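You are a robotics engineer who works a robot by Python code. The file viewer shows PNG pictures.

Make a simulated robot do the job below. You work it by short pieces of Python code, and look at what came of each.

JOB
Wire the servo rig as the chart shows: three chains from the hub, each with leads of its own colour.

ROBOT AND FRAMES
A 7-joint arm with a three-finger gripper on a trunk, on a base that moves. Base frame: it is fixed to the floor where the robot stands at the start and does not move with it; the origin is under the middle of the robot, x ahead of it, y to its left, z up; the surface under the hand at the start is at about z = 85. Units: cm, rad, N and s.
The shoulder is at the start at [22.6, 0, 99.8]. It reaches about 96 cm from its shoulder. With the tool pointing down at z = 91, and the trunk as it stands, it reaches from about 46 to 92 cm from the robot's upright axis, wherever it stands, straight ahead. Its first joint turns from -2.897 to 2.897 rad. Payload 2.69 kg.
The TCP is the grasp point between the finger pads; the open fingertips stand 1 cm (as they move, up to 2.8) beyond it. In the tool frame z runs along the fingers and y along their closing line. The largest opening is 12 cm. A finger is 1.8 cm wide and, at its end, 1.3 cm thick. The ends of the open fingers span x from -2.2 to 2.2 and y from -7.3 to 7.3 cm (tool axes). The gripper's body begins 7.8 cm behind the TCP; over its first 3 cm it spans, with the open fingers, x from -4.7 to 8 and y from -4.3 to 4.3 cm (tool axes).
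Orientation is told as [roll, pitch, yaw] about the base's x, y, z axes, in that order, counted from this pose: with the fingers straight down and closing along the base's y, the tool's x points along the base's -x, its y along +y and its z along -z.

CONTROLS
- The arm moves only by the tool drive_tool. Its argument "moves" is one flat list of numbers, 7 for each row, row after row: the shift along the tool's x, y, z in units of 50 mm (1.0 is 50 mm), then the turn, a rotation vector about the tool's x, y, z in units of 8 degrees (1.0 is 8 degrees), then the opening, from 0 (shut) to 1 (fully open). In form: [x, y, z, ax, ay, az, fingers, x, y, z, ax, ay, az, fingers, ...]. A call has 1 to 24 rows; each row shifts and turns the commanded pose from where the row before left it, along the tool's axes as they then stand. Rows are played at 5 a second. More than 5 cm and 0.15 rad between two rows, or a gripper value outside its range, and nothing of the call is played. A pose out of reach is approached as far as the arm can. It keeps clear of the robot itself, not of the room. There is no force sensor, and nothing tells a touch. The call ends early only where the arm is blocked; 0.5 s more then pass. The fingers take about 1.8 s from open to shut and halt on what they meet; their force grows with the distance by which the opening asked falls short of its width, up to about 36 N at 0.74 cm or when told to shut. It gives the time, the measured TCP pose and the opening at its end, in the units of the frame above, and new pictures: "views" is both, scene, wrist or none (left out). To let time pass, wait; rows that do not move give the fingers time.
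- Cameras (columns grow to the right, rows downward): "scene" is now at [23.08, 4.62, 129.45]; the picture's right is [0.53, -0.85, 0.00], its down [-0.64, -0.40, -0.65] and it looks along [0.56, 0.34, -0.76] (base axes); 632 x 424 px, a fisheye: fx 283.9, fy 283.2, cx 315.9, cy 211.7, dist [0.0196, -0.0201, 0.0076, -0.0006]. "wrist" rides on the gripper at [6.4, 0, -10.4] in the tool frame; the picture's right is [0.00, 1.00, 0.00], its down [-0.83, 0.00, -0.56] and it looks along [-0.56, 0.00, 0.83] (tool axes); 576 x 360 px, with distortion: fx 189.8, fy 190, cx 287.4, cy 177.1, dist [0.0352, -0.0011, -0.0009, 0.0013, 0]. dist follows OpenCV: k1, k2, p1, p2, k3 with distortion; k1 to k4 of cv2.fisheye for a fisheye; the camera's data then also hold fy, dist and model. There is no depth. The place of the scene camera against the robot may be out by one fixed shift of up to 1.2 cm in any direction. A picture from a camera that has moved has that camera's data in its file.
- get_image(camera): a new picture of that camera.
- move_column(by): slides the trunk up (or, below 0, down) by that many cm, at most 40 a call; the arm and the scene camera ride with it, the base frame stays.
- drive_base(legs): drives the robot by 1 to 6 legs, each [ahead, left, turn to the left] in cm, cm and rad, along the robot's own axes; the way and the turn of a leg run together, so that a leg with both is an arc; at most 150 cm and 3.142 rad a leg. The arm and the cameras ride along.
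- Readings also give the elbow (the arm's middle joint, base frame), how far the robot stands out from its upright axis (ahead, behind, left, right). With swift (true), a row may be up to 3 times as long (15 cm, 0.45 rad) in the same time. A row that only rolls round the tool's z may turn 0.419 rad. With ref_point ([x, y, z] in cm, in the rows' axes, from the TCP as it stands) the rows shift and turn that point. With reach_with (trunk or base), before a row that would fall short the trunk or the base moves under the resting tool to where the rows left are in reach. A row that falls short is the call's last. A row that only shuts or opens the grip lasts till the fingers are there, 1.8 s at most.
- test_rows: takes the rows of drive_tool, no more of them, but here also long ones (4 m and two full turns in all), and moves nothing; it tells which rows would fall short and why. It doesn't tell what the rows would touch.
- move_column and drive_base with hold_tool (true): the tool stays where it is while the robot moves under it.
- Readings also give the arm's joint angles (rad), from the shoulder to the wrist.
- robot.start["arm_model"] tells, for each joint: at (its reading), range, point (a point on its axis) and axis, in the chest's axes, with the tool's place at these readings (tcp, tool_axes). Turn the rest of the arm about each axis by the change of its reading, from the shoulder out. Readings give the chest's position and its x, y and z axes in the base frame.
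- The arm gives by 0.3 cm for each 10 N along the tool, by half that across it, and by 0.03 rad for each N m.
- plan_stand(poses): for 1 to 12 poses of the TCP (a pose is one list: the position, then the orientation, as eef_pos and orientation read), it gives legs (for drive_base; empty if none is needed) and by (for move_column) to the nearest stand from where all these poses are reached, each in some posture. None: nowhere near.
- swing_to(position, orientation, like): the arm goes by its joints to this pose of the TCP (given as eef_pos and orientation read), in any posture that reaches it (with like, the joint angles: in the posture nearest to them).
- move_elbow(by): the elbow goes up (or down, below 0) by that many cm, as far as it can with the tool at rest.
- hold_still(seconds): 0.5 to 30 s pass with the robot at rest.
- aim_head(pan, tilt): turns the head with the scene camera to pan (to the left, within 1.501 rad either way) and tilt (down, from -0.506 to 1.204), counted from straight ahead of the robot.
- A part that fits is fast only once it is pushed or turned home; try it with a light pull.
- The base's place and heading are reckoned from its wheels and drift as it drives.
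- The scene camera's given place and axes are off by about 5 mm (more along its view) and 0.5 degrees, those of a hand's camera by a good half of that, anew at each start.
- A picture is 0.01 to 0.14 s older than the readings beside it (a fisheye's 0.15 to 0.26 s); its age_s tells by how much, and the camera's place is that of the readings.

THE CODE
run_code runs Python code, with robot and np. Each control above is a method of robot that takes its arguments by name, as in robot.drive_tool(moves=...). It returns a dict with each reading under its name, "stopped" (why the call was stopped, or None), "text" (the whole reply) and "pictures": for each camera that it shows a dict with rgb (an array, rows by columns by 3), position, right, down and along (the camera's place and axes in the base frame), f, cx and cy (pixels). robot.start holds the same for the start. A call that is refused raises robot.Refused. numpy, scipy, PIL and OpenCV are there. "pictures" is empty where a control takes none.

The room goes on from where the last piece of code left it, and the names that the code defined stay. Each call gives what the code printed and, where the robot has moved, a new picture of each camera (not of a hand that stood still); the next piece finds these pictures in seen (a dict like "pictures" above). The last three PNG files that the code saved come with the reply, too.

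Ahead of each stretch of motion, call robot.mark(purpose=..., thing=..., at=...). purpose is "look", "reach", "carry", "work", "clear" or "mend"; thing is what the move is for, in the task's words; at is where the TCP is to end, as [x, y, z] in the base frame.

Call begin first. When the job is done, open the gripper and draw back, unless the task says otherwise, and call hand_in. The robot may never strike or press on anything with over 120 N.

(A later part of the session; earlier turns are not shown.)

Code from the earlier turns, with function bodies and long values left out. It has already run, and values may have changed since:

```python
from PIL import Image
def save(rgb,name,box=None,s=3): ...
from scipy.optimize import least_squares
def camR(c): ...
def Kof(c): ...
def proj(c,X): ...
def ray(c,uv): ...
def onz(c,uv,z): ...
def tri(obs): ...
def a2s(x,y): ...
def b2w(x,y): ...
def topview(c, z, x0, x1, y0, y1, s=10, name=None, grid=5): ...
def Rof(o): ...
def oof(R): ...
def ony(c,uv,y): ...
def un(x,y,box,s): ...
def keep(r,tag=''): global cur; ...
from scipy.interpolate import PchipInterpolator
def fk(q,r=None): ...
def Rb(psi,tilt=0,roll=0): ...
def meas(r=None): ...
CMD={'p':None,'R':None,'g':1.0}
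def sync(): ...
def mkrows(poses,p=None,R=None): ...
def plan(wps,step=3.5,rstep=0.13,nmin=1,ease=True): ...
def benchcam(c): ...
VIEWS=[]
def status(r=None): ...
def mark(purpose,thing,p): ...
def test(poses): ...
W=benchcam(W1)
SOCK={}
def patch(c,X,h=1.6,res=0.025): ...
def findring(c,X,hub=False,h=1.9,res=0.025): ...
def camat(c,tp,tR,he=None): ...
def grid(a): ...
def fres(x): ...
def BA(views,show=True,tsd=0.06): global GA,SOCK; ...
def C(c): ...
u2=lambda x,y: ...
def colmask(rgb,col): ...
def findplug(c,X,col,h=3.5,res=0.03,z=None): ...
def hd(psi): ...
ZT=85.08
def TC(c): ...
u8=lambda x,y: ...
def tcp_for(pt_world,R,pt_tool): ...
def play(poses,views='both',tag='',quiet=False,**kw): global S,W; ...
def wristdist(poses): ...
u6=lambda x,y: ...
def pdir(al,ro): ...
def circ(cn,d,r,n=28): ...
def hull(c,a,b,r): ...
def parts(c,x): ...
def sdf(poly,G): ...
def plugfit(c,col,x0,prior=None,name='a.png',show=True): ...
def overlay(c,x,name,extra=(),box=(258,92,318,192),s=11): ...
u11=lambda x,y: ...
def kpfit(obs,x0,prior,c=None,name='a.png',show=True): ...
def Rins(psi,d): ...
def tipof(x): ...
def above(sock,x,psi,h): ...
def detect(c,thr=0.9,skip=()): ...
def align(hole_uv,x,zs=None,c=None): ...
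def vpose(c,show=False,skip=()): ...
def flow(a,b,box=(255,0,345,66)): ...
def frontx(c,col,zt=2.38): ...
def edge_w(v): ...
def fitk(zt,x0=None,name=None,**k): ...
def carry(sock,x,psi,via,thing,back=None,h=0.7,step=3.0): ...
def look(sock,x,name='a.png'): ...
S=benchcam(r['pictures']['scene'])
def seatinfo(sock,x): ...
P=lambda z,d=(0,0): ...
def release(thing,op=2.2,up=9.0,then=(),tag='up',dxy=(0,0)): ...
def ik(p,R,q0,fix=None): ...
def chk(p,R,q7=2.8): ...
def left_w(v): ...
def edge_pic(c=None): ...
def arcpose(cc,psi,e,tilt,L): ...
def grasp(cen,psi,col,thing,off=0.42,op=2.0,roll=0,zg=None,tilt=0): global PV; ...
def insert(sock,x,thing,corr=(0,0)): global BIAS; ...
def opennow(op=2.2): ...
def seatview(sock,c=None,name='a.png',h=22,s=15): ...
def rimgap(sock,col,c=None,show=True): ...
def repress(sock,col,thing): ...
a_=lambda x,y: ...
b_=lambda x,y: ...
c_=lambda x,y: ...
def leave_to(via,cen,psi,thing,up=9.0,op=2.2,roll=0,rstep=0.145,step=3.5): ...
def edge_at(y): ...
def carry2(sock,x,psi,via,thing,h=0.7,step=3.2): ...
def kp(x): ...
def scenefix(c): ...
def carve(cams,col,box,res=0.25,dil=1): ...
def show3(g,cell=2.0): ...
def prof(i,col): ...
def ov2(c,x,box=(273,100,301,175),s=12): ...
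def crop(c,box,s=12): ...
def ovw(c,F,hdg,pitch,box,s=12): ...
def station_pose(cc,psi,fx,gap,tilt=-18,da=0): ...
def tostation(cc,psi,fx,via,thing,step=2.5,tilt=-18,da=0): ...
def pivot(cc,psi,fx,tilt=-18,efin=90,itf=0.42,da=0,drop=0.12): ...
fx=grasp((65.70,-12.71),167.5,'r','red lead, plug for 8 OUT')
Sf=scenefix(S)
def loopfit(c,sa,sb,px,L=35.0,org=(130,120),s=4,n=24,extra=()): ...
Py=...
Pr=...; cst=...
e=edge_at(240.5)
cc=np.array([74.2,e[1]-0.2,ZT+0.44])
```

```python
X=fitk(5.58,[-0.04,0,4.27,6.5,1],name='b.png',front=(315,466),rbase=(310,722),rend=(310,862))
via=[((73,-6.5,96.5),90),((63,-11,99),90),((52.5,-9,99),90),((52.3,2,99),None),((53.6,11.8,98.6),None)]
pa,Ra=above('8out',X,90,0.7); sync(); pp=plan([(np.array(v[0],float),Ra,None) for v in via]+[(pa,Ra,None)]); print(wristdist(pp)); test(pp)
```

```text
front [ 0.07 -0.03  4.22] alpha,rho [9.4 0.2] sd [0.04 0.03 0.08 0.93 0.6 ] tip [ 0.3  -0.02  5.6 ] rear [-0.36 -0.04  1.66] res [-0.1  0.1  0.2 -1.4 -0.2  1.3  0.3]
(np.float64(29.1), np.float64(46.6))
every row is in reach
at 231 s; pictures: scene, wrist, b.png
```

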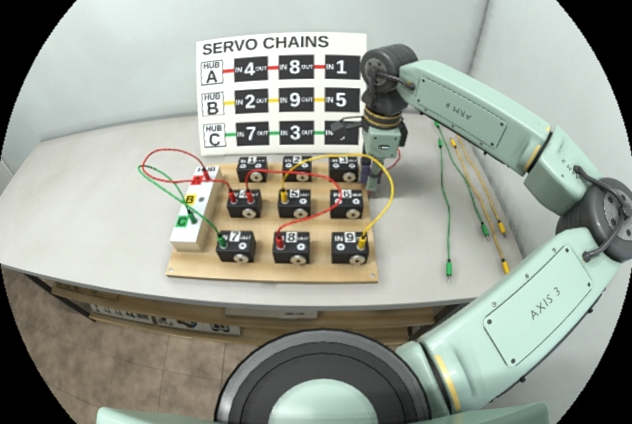

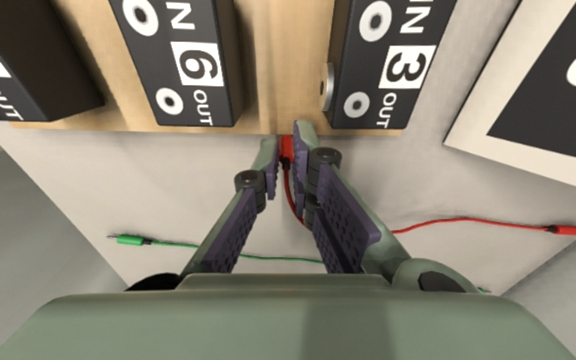

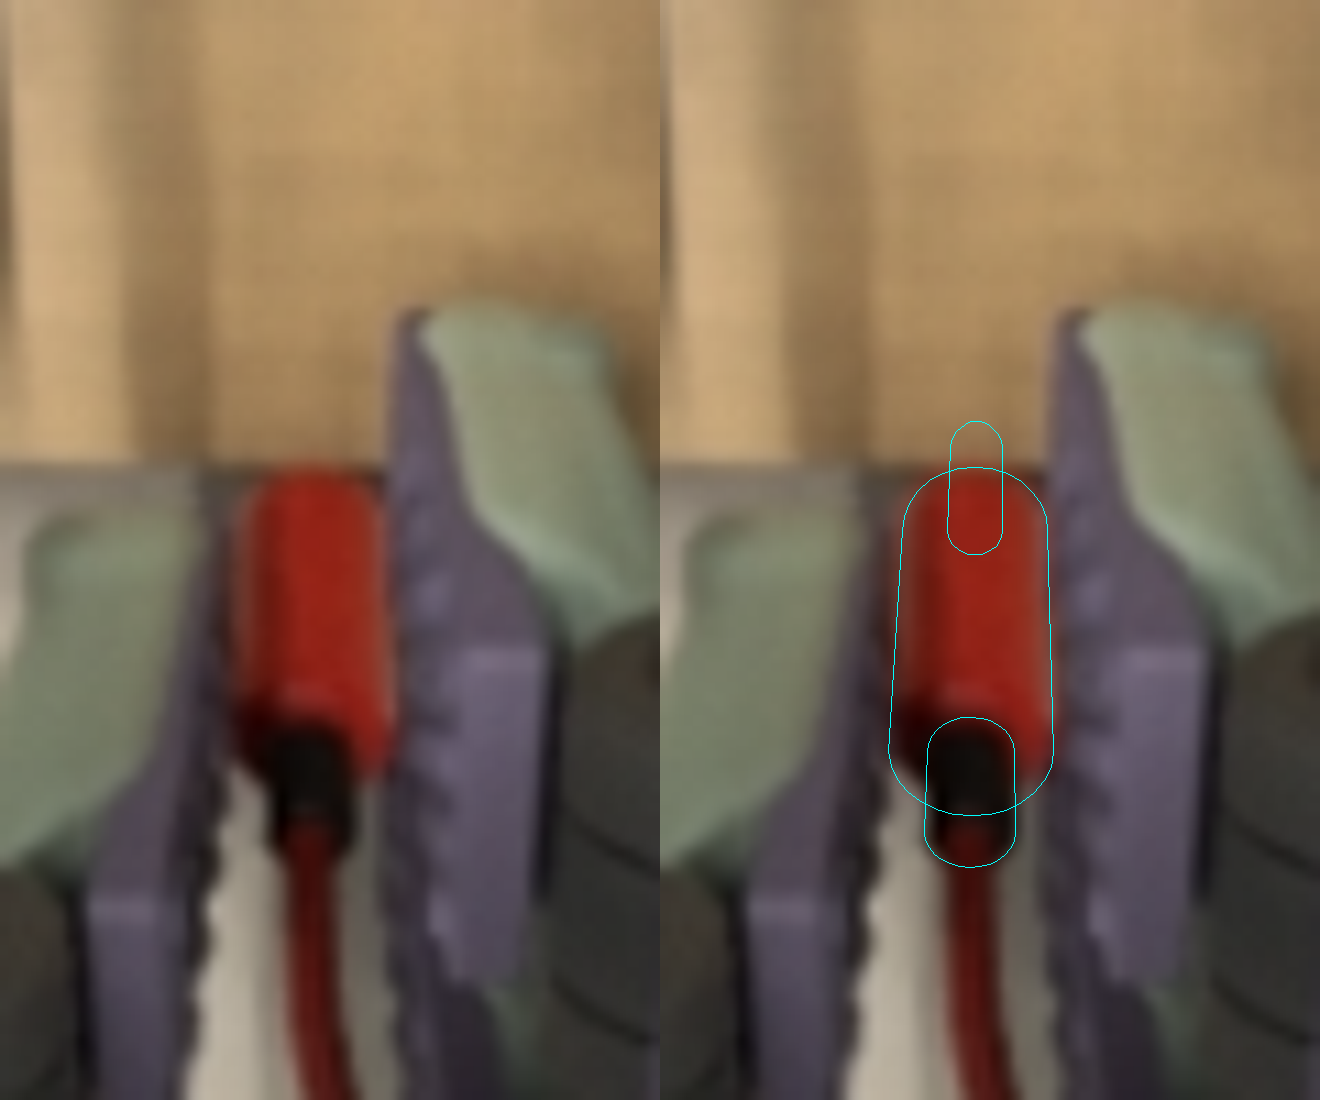

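```python
def carry(sock,x,psi,via,thing,h=0.7,step=3.0,last=(0,0,1.8),lift=3.0):
    pa,Ra=above(sock,x,psi,h); mark('carry',thing,pa)
    sync(); p0=CMD['p'].copy(); bk=-CMD['R'][:,0]*0.25
    pp=[(p0+bk+[0,0,0.4],CMD['R'],CMD['g'])]
    CM=dict(CMD); CMD['p']=pp[0][0]; CMD['g']=0.0
    pp+=plan([(p0+bk*1.3+[0,0,lift],None,None)]+[(np.array(v[0],float),Ra if v[1] is None else Rb(*v[1:]),None) for v in via]+[(pa+last,Ra,None),(pa,None,None)],step=step)
    CMD.update(CM); print(wristdist(pp),len(pp))
    play(pp,tag='pre'+str(sock)); look(sock,x)
via=[((73,-6.5,96.5),90),((63,-11,99),90),((52.5,-9,99),90),((52.3,2,99),None),((53.4,11.5,97.9),None)]
carry('8out',X,90,via,'red lead, plug for 8 OUT',last=(-1.8,0,0.55),step=3.3); save(S['rgb'],'b.png',(130,120,470,290),4)
```

```text
(np.float64(29.0), np.float64(47.7)) 21
t 235.2 p [58.1  12.89 96.42] dp [0.01 0.13 0.05] drot [ 0.12  0.32 -0.2 ] grip 1.1 q [1.124, 2.007, -1.093, 2.391, -0.962, 1.705, -0.206] elbow [ 48. -18. 118.] stopped None
pre8out 7 [ 0.142 -0.088  0.01 ] [-0.0018  0.0002 -0.0015] cost 5.7
predicted hole at [300. 392.]
at 235 s; pictures: scene, wrist, a.png, b.png
```

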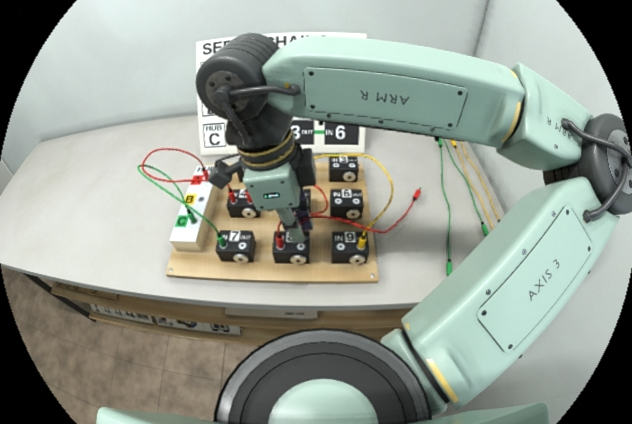

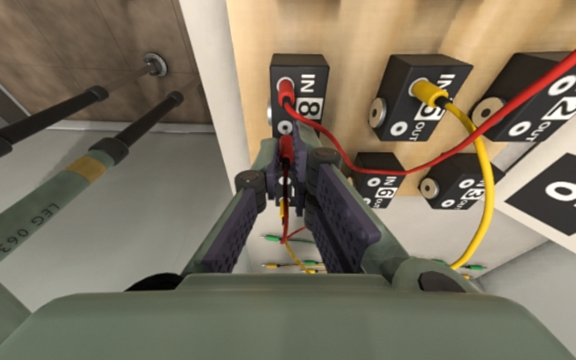

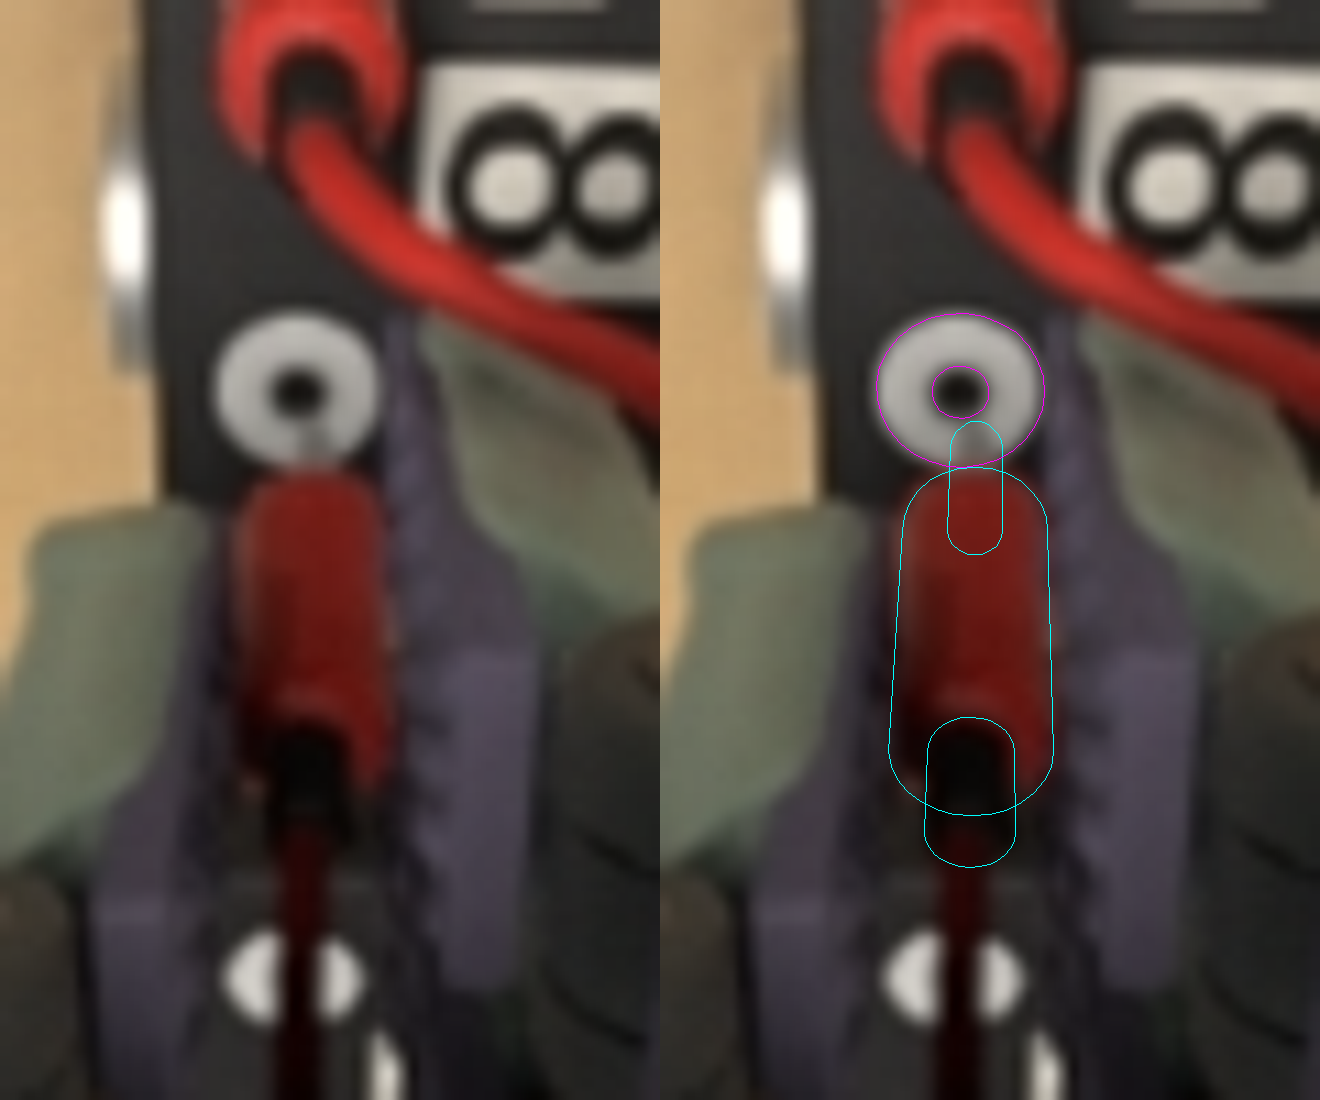

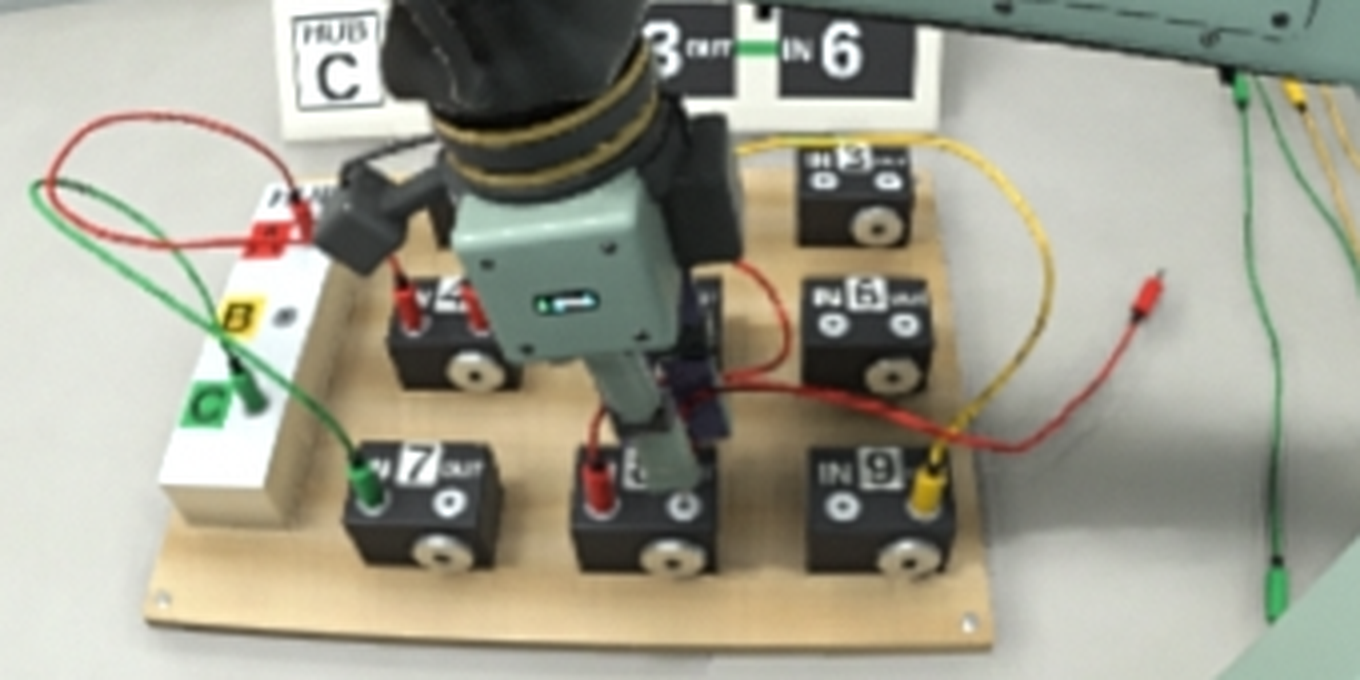

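```python
insert('8out',X,'red lead, plug into 8 OUT'); rimgap('8out','r'); rimgap('8in','r'); rimgap('5in','y')
Sf=scenefix(S); print(onz(Sf,[130+1150/4-.5,120+296/4-.5],85.62),onz(Sf,[130+1162/4-.5,120+272/4-.5],85.62),onz(Sf,[130+1136/4-.5,120+320/4-.5],85.62))
```

```text
move [-0.14 -0.07 -0.76] lean [-0.2  0.2]
tip rel [-0.02  0.1  -0.52] lag 0.26
t 237.3 p [58.01 12.91 94.57] dp [0.07 0.22 1.17] drot [-0.3  -0.2   0.03] grip 1.1 q [1.08, 1.939, -1.129, 2.426, -1.025, 1.726, -0.145] elbow [ 50. -19. 116.] stopped None
tip rel [ 0.01  0.13 -1.18] G [36 33 56 99 89 46 26 24 24 24 24 25 24 24]
press N 37
in2 5 [ 0.06  -0.003 -0.091] [-0.0009  0.0013 -0.002 ] cost 2.6
predicted hole at [314. 531.]
rise at pull 0.012 0.01
8out pull rim height 0.22 lo,hi 14 75
8in pull rim height 0.22 lo,hi 3 109
5in pull rim height 0.18 lo,hi 3 137
[[ 73.96290228 -12.81328705  85.62      ]] [[ 75.81208216 -14.00241062  85.62      ]] [[ 72.19429417 -11.56722515  85.62      ]]
at 238 s; pictures: scene, wrist, a.png
```

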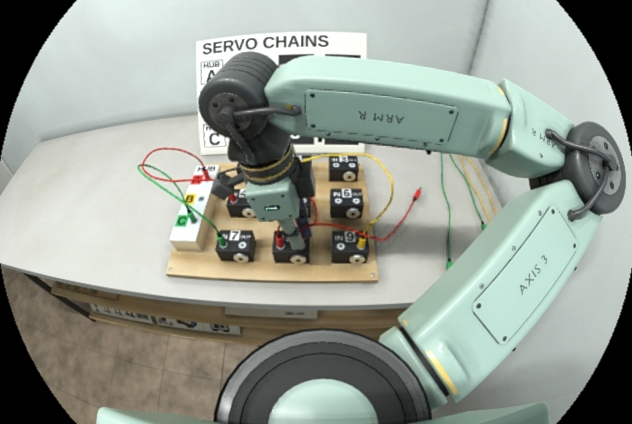

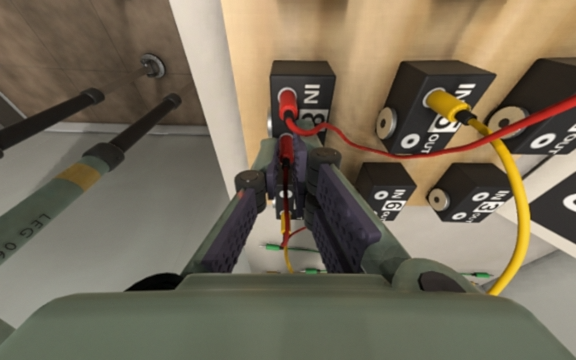

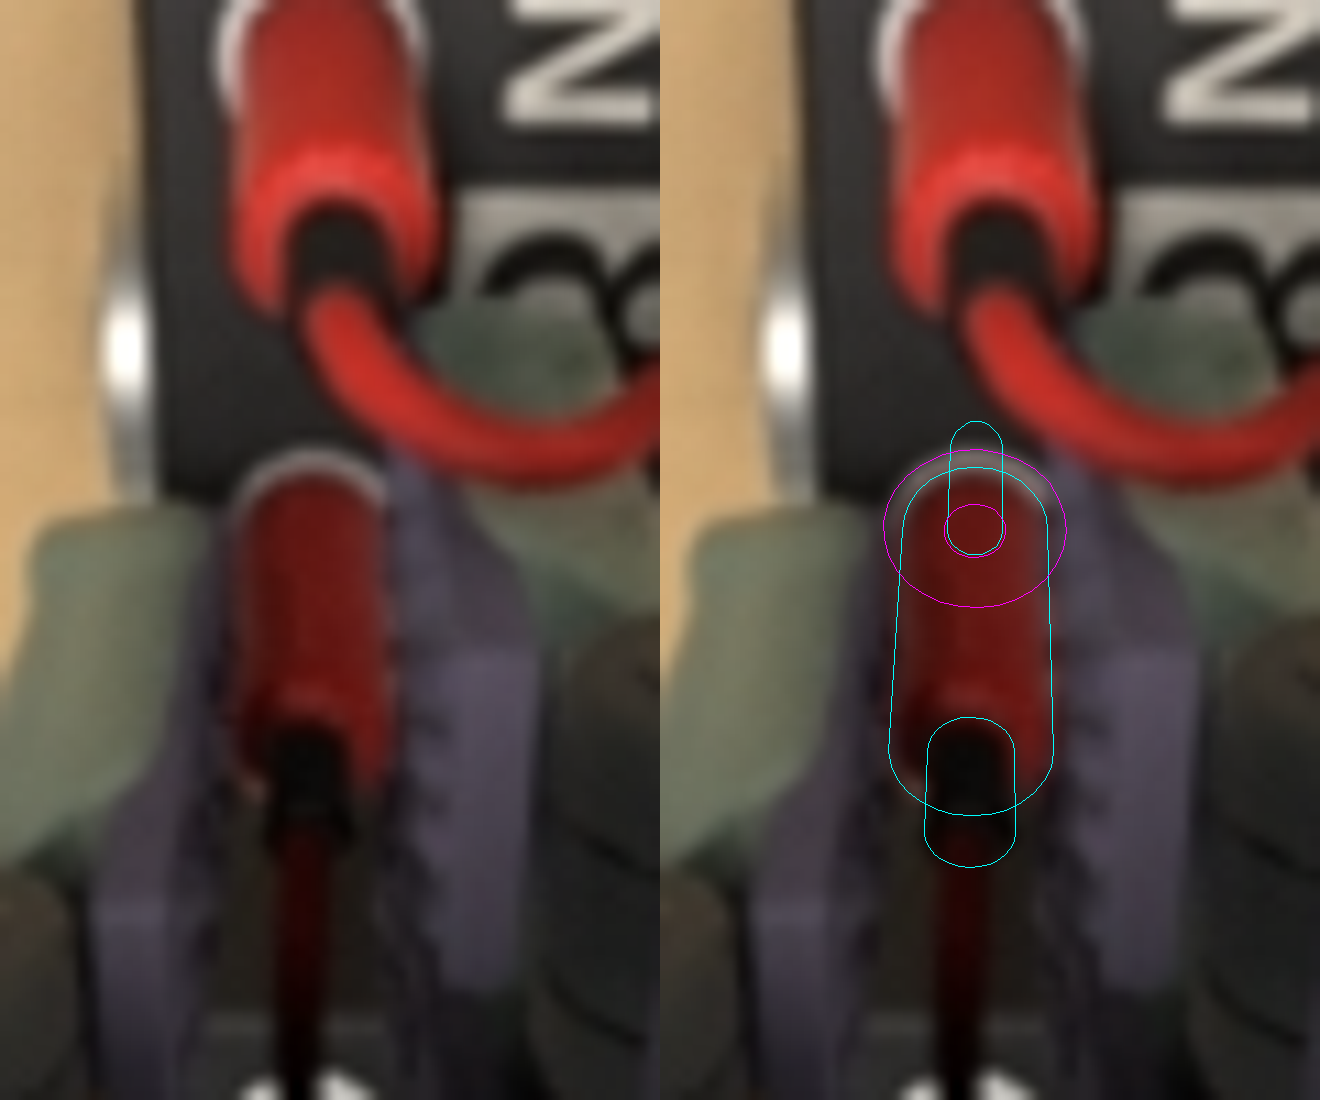

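```python
ims=[seatview('8out',name=None,h=14,s=16),seatview('8in',name=None,h=14,s=16),seatview('5in',name=None,h=20,s=12)]
Wd=max(i.width for i in ims); out=Image.new('RGB',(Wd,sum(i.height for i in ims))); y=0
for i in ims: out.paste(i,(0,y)); y+=i.height
out.save('a.png')
# ring band in front of the body, compared with earlier seated plugs
for i,v in enumerate(VIEWS):
    if v['tag']=='pull':
        a=np.asarray(v['rgb'],float)[128:141,286:289].mean(1); print(i,v['tp'].round(1),a[:,2].round().astype(int))
```

```text
13 [58.2 16.3 94. ] [44 36 33 32 30 29 34 63 76 37 12 12 13]
28 [68.1 22.8 94.5] [ 40  40  40  39  36  55  98 101  51  19  16  16  16]
44 [68.1 24.9 94.1] [28 27 26 27 26 26 24 24 23 23 22 23 23]
53 [74.1 32.  94.6] [62 64 65 54 35 23 20 22 22 20 18 18 19]
67 [63.  32.  94.2] [54 53 55 56 55 47 33 22 25 34 34 36 37]
78 [58.4 26.9 93.3] [33 33 54 79 63 50 50 48 53 55 58 56 38]
93 [58.   2.7 94.4] [ 44  44  43  41  40  75 120  85  41  23  14  11  10]
104 [68.1 16.6 93.9] [30 33 24 19 18 17 13 24 44 24  8  4  5]
114 [58.  12.9 94.6] [32 33 36 34 51 91 92 51 24 22 20 21 21]
at 238 s; pictures: a.png
```

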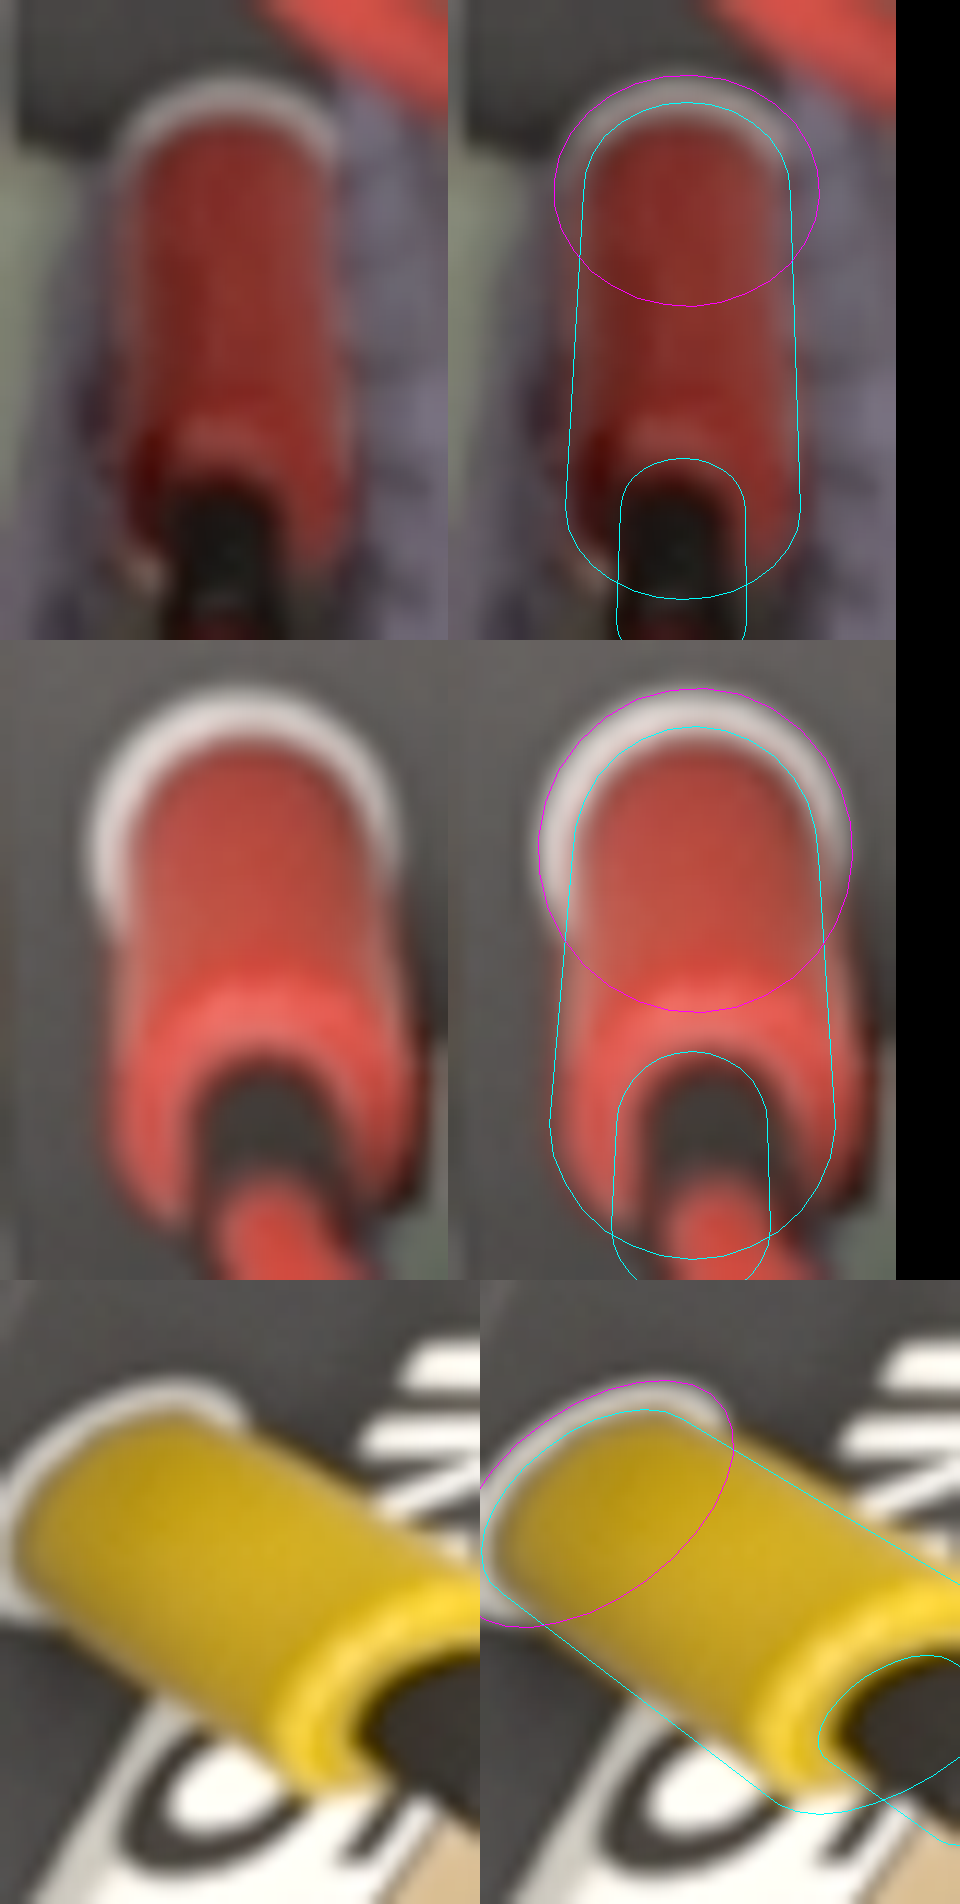

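```python
def openshift(sh,op=2.2):
    R=CMD['R']; p=CMD['p'].copy(); p[2]=CMD['zn']; mark('clear','plug',p+sh)
    play([(p,R,0.0),(p,R,1.6/12),(p+sh,R,op/12)],views='none',tag='open',quiet=True)
openshift(np.array([-0.4,-0.9,0.3]))
leave_to([((57.8,10.5,104),85,-4),((64,-1,106.3),40),((71,-10,102),-12)],(74.0,-12.8),-33,'red lead, plug for 1 IN')
print(findplug(C(W),(74,-12.8,85.62),'r')); save(S['rgb'],'b.png',(130,120,470,290),4)
```

```text
24 (np.float64(32.4), np.float64(50.7))
t 244.1 p [ 73.71 -12.25  91.99] dp [ 0.06  0.32 -0.01] drot [-0.06 -0.17 -0.14] grip 2.18 q [1.447, 1.913, -1.466, 1.84, -1.211, 1.578, 0.988] elbow [ 39. -24. 114.] stopped None
(array([ 73.8760682 , -12.38867603,  85.62      ]), np.float64(146.11107891317877), np.float64(2.6169875738476644), np.float64(0.9999266502341749))
at 244 s; pictures: scene, wrist, a.png, b.png
```

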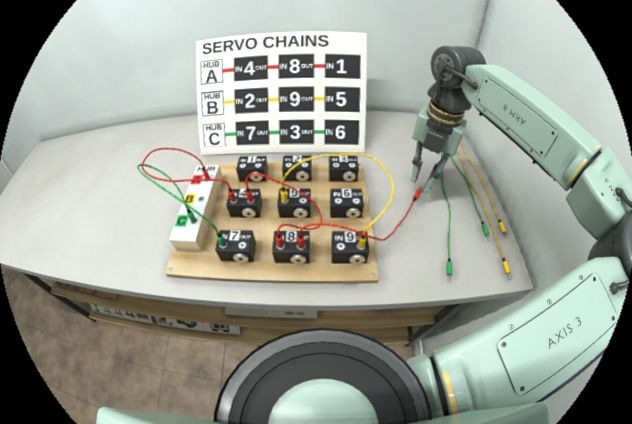

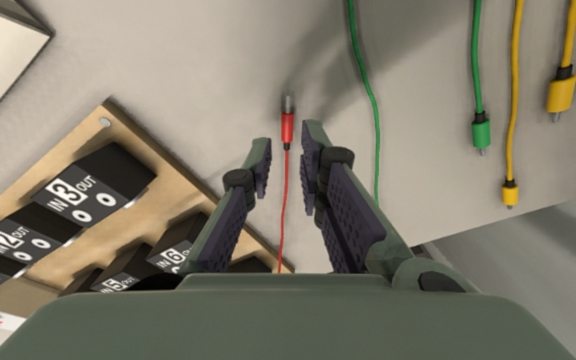

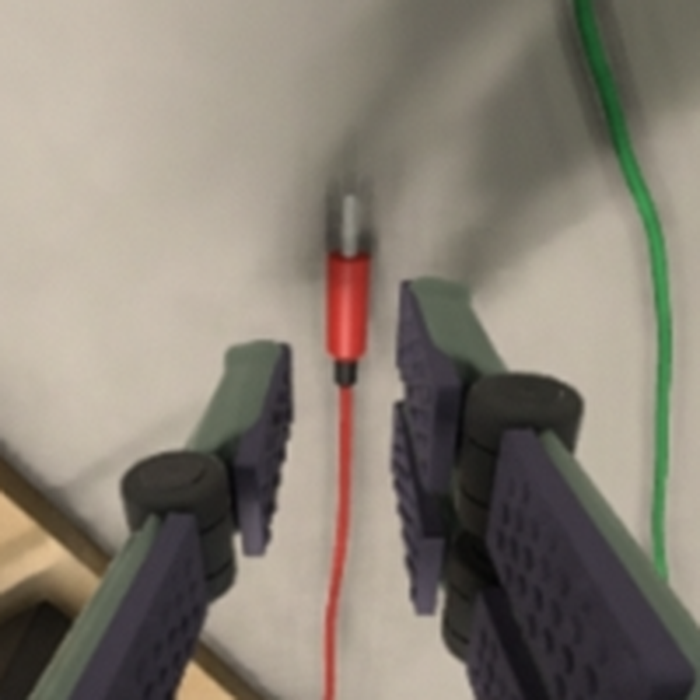

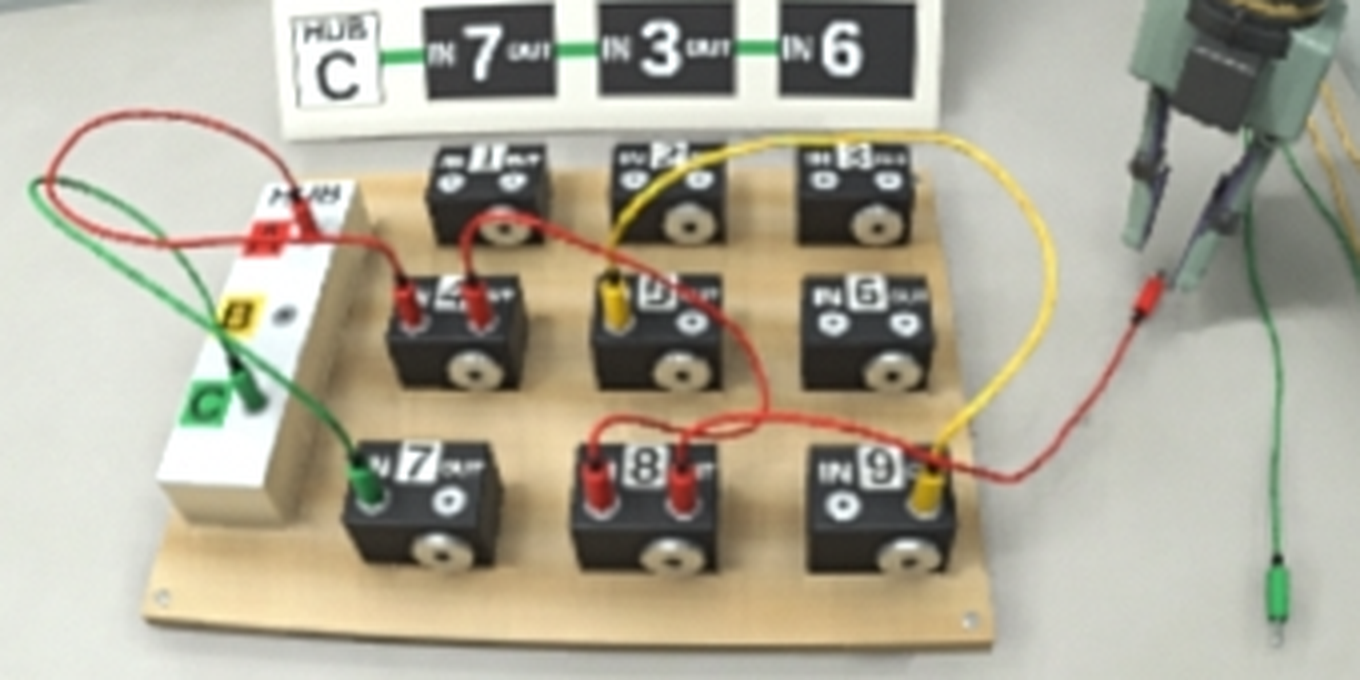

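```python
fx=grasp((73.88,-12.39),-33.9,'r','red lead, plug for 1 IN')
assert 1.6<fx<2.15 and 0.95<cur['grip_width']<1.2
cc=np.array([74.2,-1.45,ZT+0.45])
tostation(cc,90,fx,[((73.4,-12.0,90.0),-28,0),((74.4,-9.0,91),35,-5)],'red lead, plug for 1 IN')
```

```text
t 245.3 p [ 73.31 -12.3   88.08] dp [-0.22 -0.14  0.11] drot [ 0.06 -0.11  0.22] grip 2.18 q [1.45, 1.873, -1.529, 1.883, -1.269, 1.518, 1.03] elbow [ 39. -24. 112.] stopped None
t 246.3 p [ 73.54 -12.15  87.98] dp [-0.14 -0.09  0.09] drot [ 0.06 -0.11  0.22] grip 1.04 q [1.443, 1.871, -1.532, 1.88, -1.271, 1.517, 1.031] elbow [ 40. -24. 113.] stopped None
front x 1.88 TCP z 87.98
21 (np.float64(44.2), np.float64(49.5))
t 251.0 p [74.26 -4.35 88.77] dp [ 0.02 -0.13  0.03] drot [ 0.03 -0.11  0.28] grip 1.04 q [1.192, 1.85, -1.489, 2.026, -1.497, 1.754, -0.744] elbow [ 48. -21. 112.] stopped None
tip centre [74.23 -2.13 85.55] [74.2  -1.45 85.53] edge in picture [74.23 -1.28 86.15]
at 251 s; pictures: scene, wrist, a.png, b.png
```

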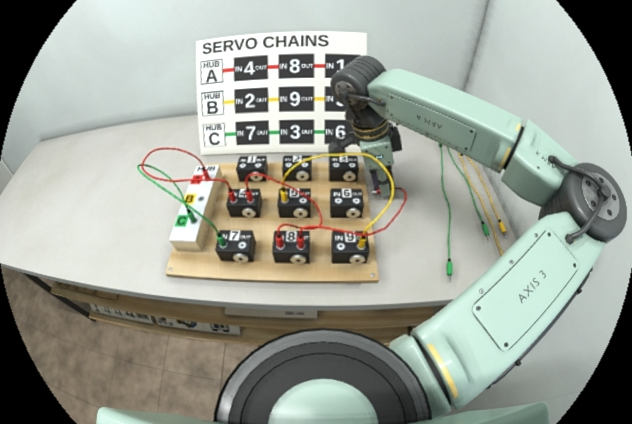

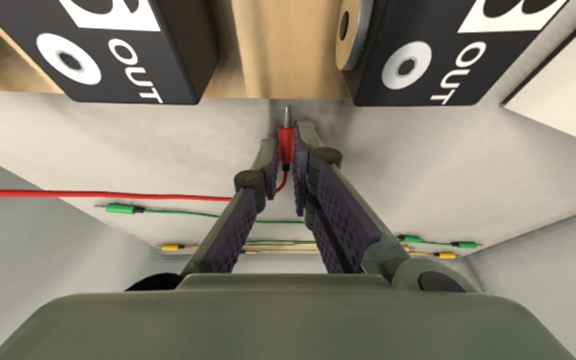

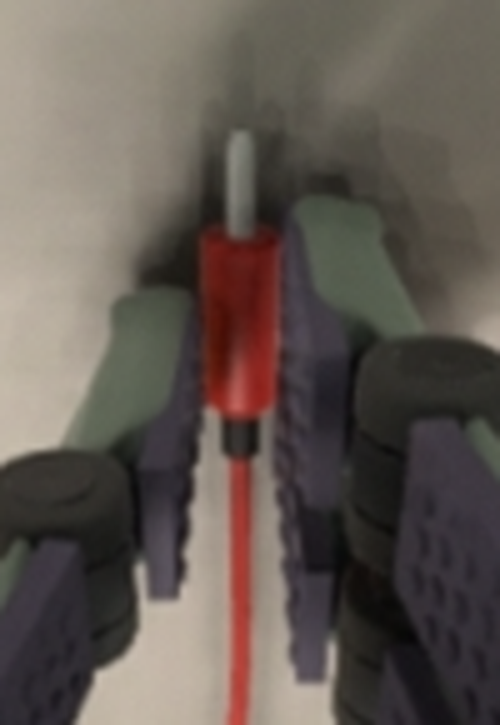

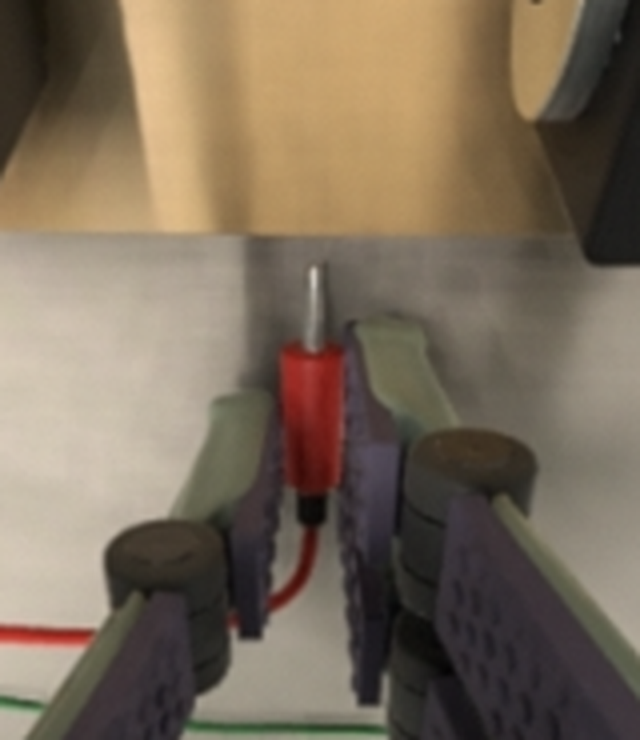

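```python
e=edge_at(234.5); print(e)
cc=np.array([74.2,e[1]-0.2,ZT+0.44]); zt=pivot(cc,90,fx,itf=0.38); overlay(W,X,'a.png'); save(S['rgb'],'b.png',(130,120,470,290),4)
```

```text
[74.24202496 -1.2780453  86.15      ]
t 253.4 p [74.2  -1.51 90.77] dp [-0.   -0.03  0.07] drot [-0.35 -0.4  -0.45] grip 1.04 q [1.258, 1.752, -1.351, 1.974, -1.326, 1.698, -0.826] elbow [ 46. -23. 109.] stopped None
tip z in tool 5.66 tip x 0.03
at 253 s; pictures: scene, wrist, a.png, b.png
```

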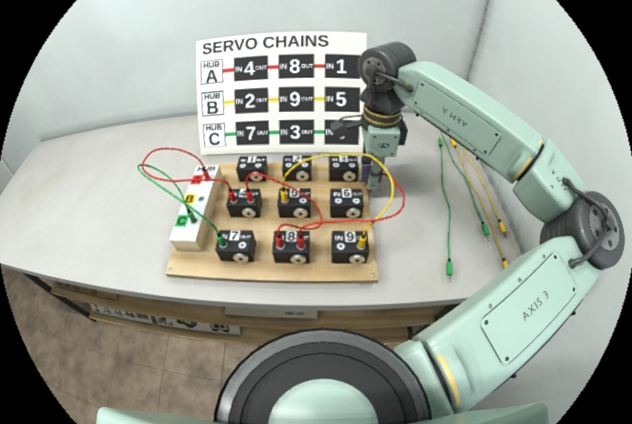

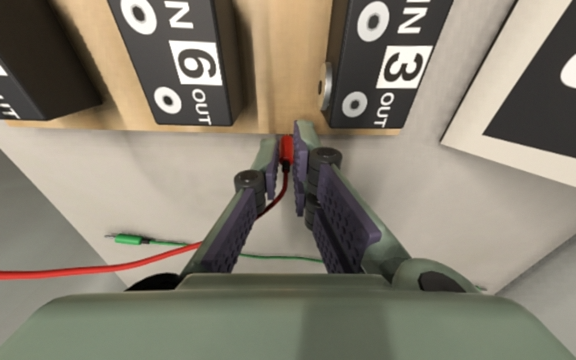

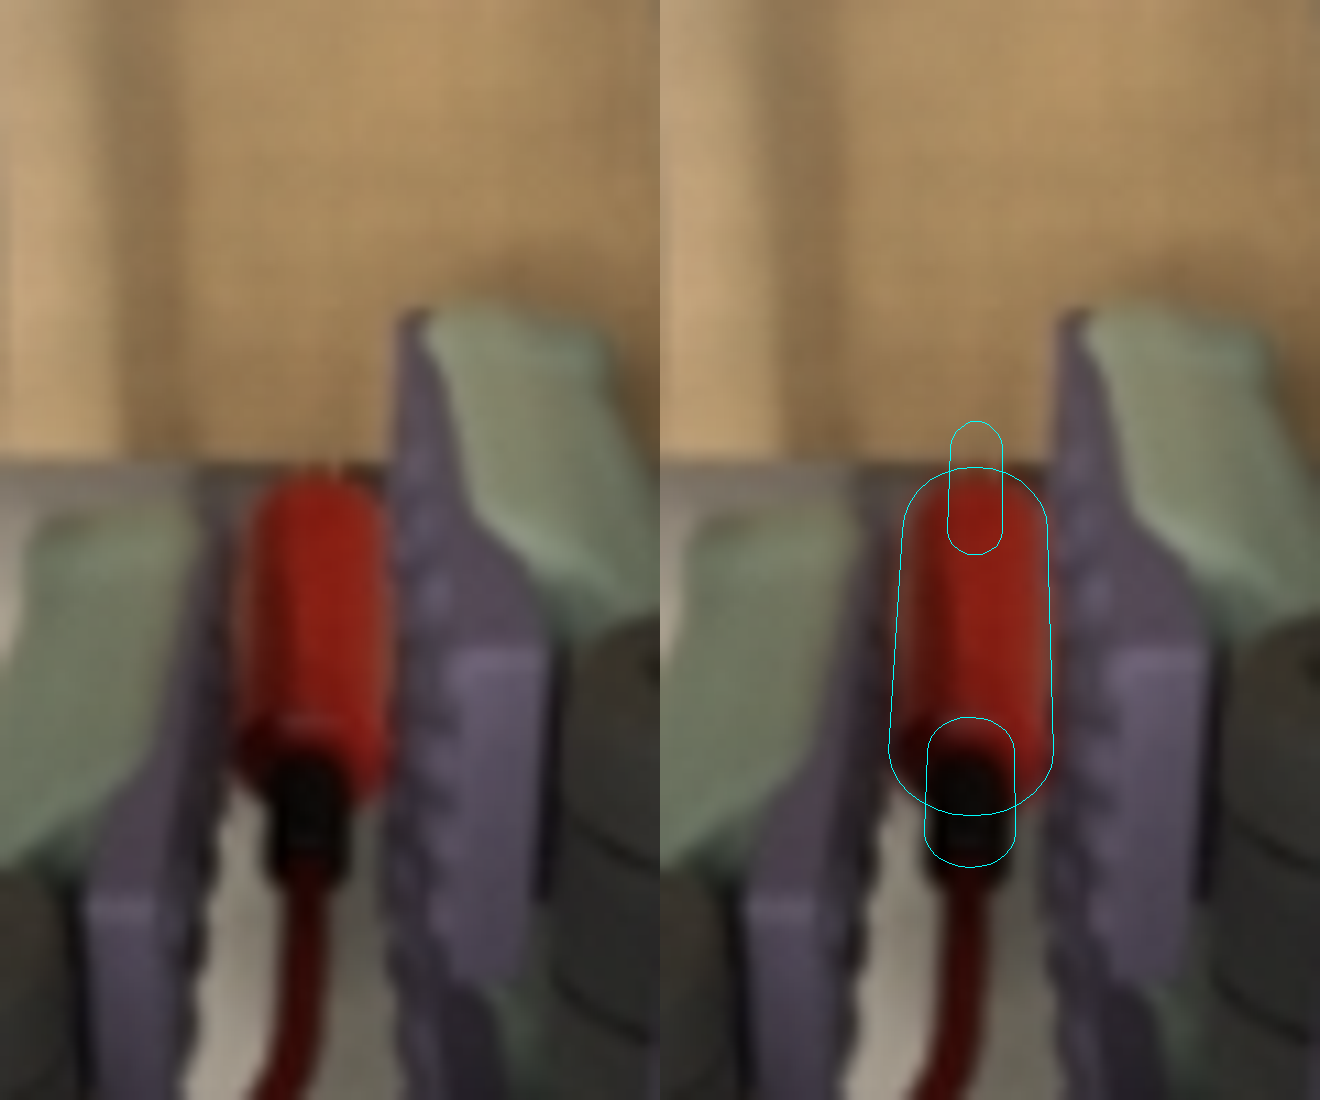

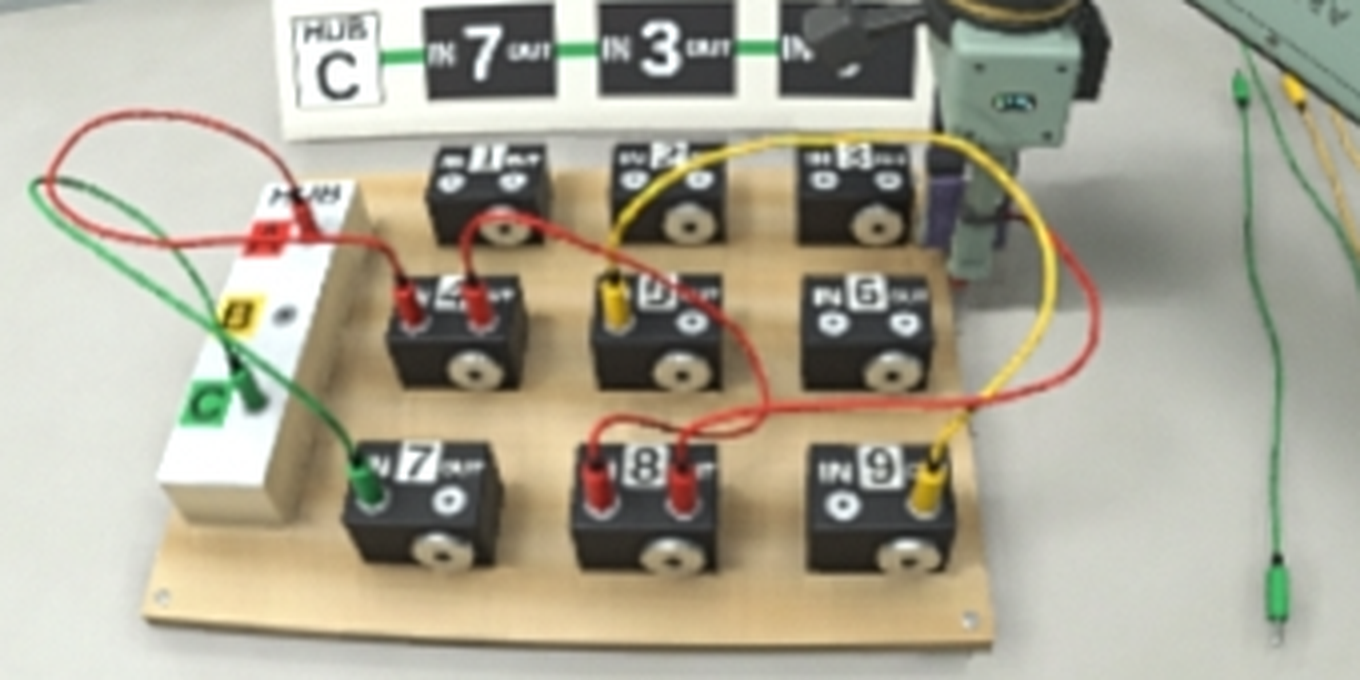

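```python
X=fitk(5.55,X,name='b.png',front=(318,474),rbase=(308,748),rend=(306,892))
carry('1in',X,55,[((73,-5.5,99),90),((69,-4,108.5),85),((69,8,110.5),70),((75,20,106),None)],'red lead, plug for 1 IN',step=3.3); save(S['rgb'],'b.png',(130,100,470,290),4)
```

```text
front [ 0.04 -0.01  4.2 ] alpha,rho [13.1  1. ] sd [0.04 0.03 0.08 1.04 0.6 ] tip [0.35 0.02 5.57] rear [-0.55 -0.05  1.67] res [-0.   0.1  0.2 -1.  -0.1  0.9  0.2]
(np.float64(45.8), np.float64(58.4)) 22
t 258.2 p [78.75 25.93 96.34] dp [ 0.05 -0.17  0.05] drot [0.34 0.07 0.08] grip 1.04 q [0.41, 2.011, -1.583, 1.501, -1.075, 1.81, 0.143] elbow [ 63.  -1. 117.] stopped None
pre1in 1 [ 0.156 -0.027 -0.089] [ 0.0007 -0.0012  0.0015] cost 3.5
predicted hole at [292. 378.]
at 258 s; pictures: scene, wrist, a.png, b.png
```

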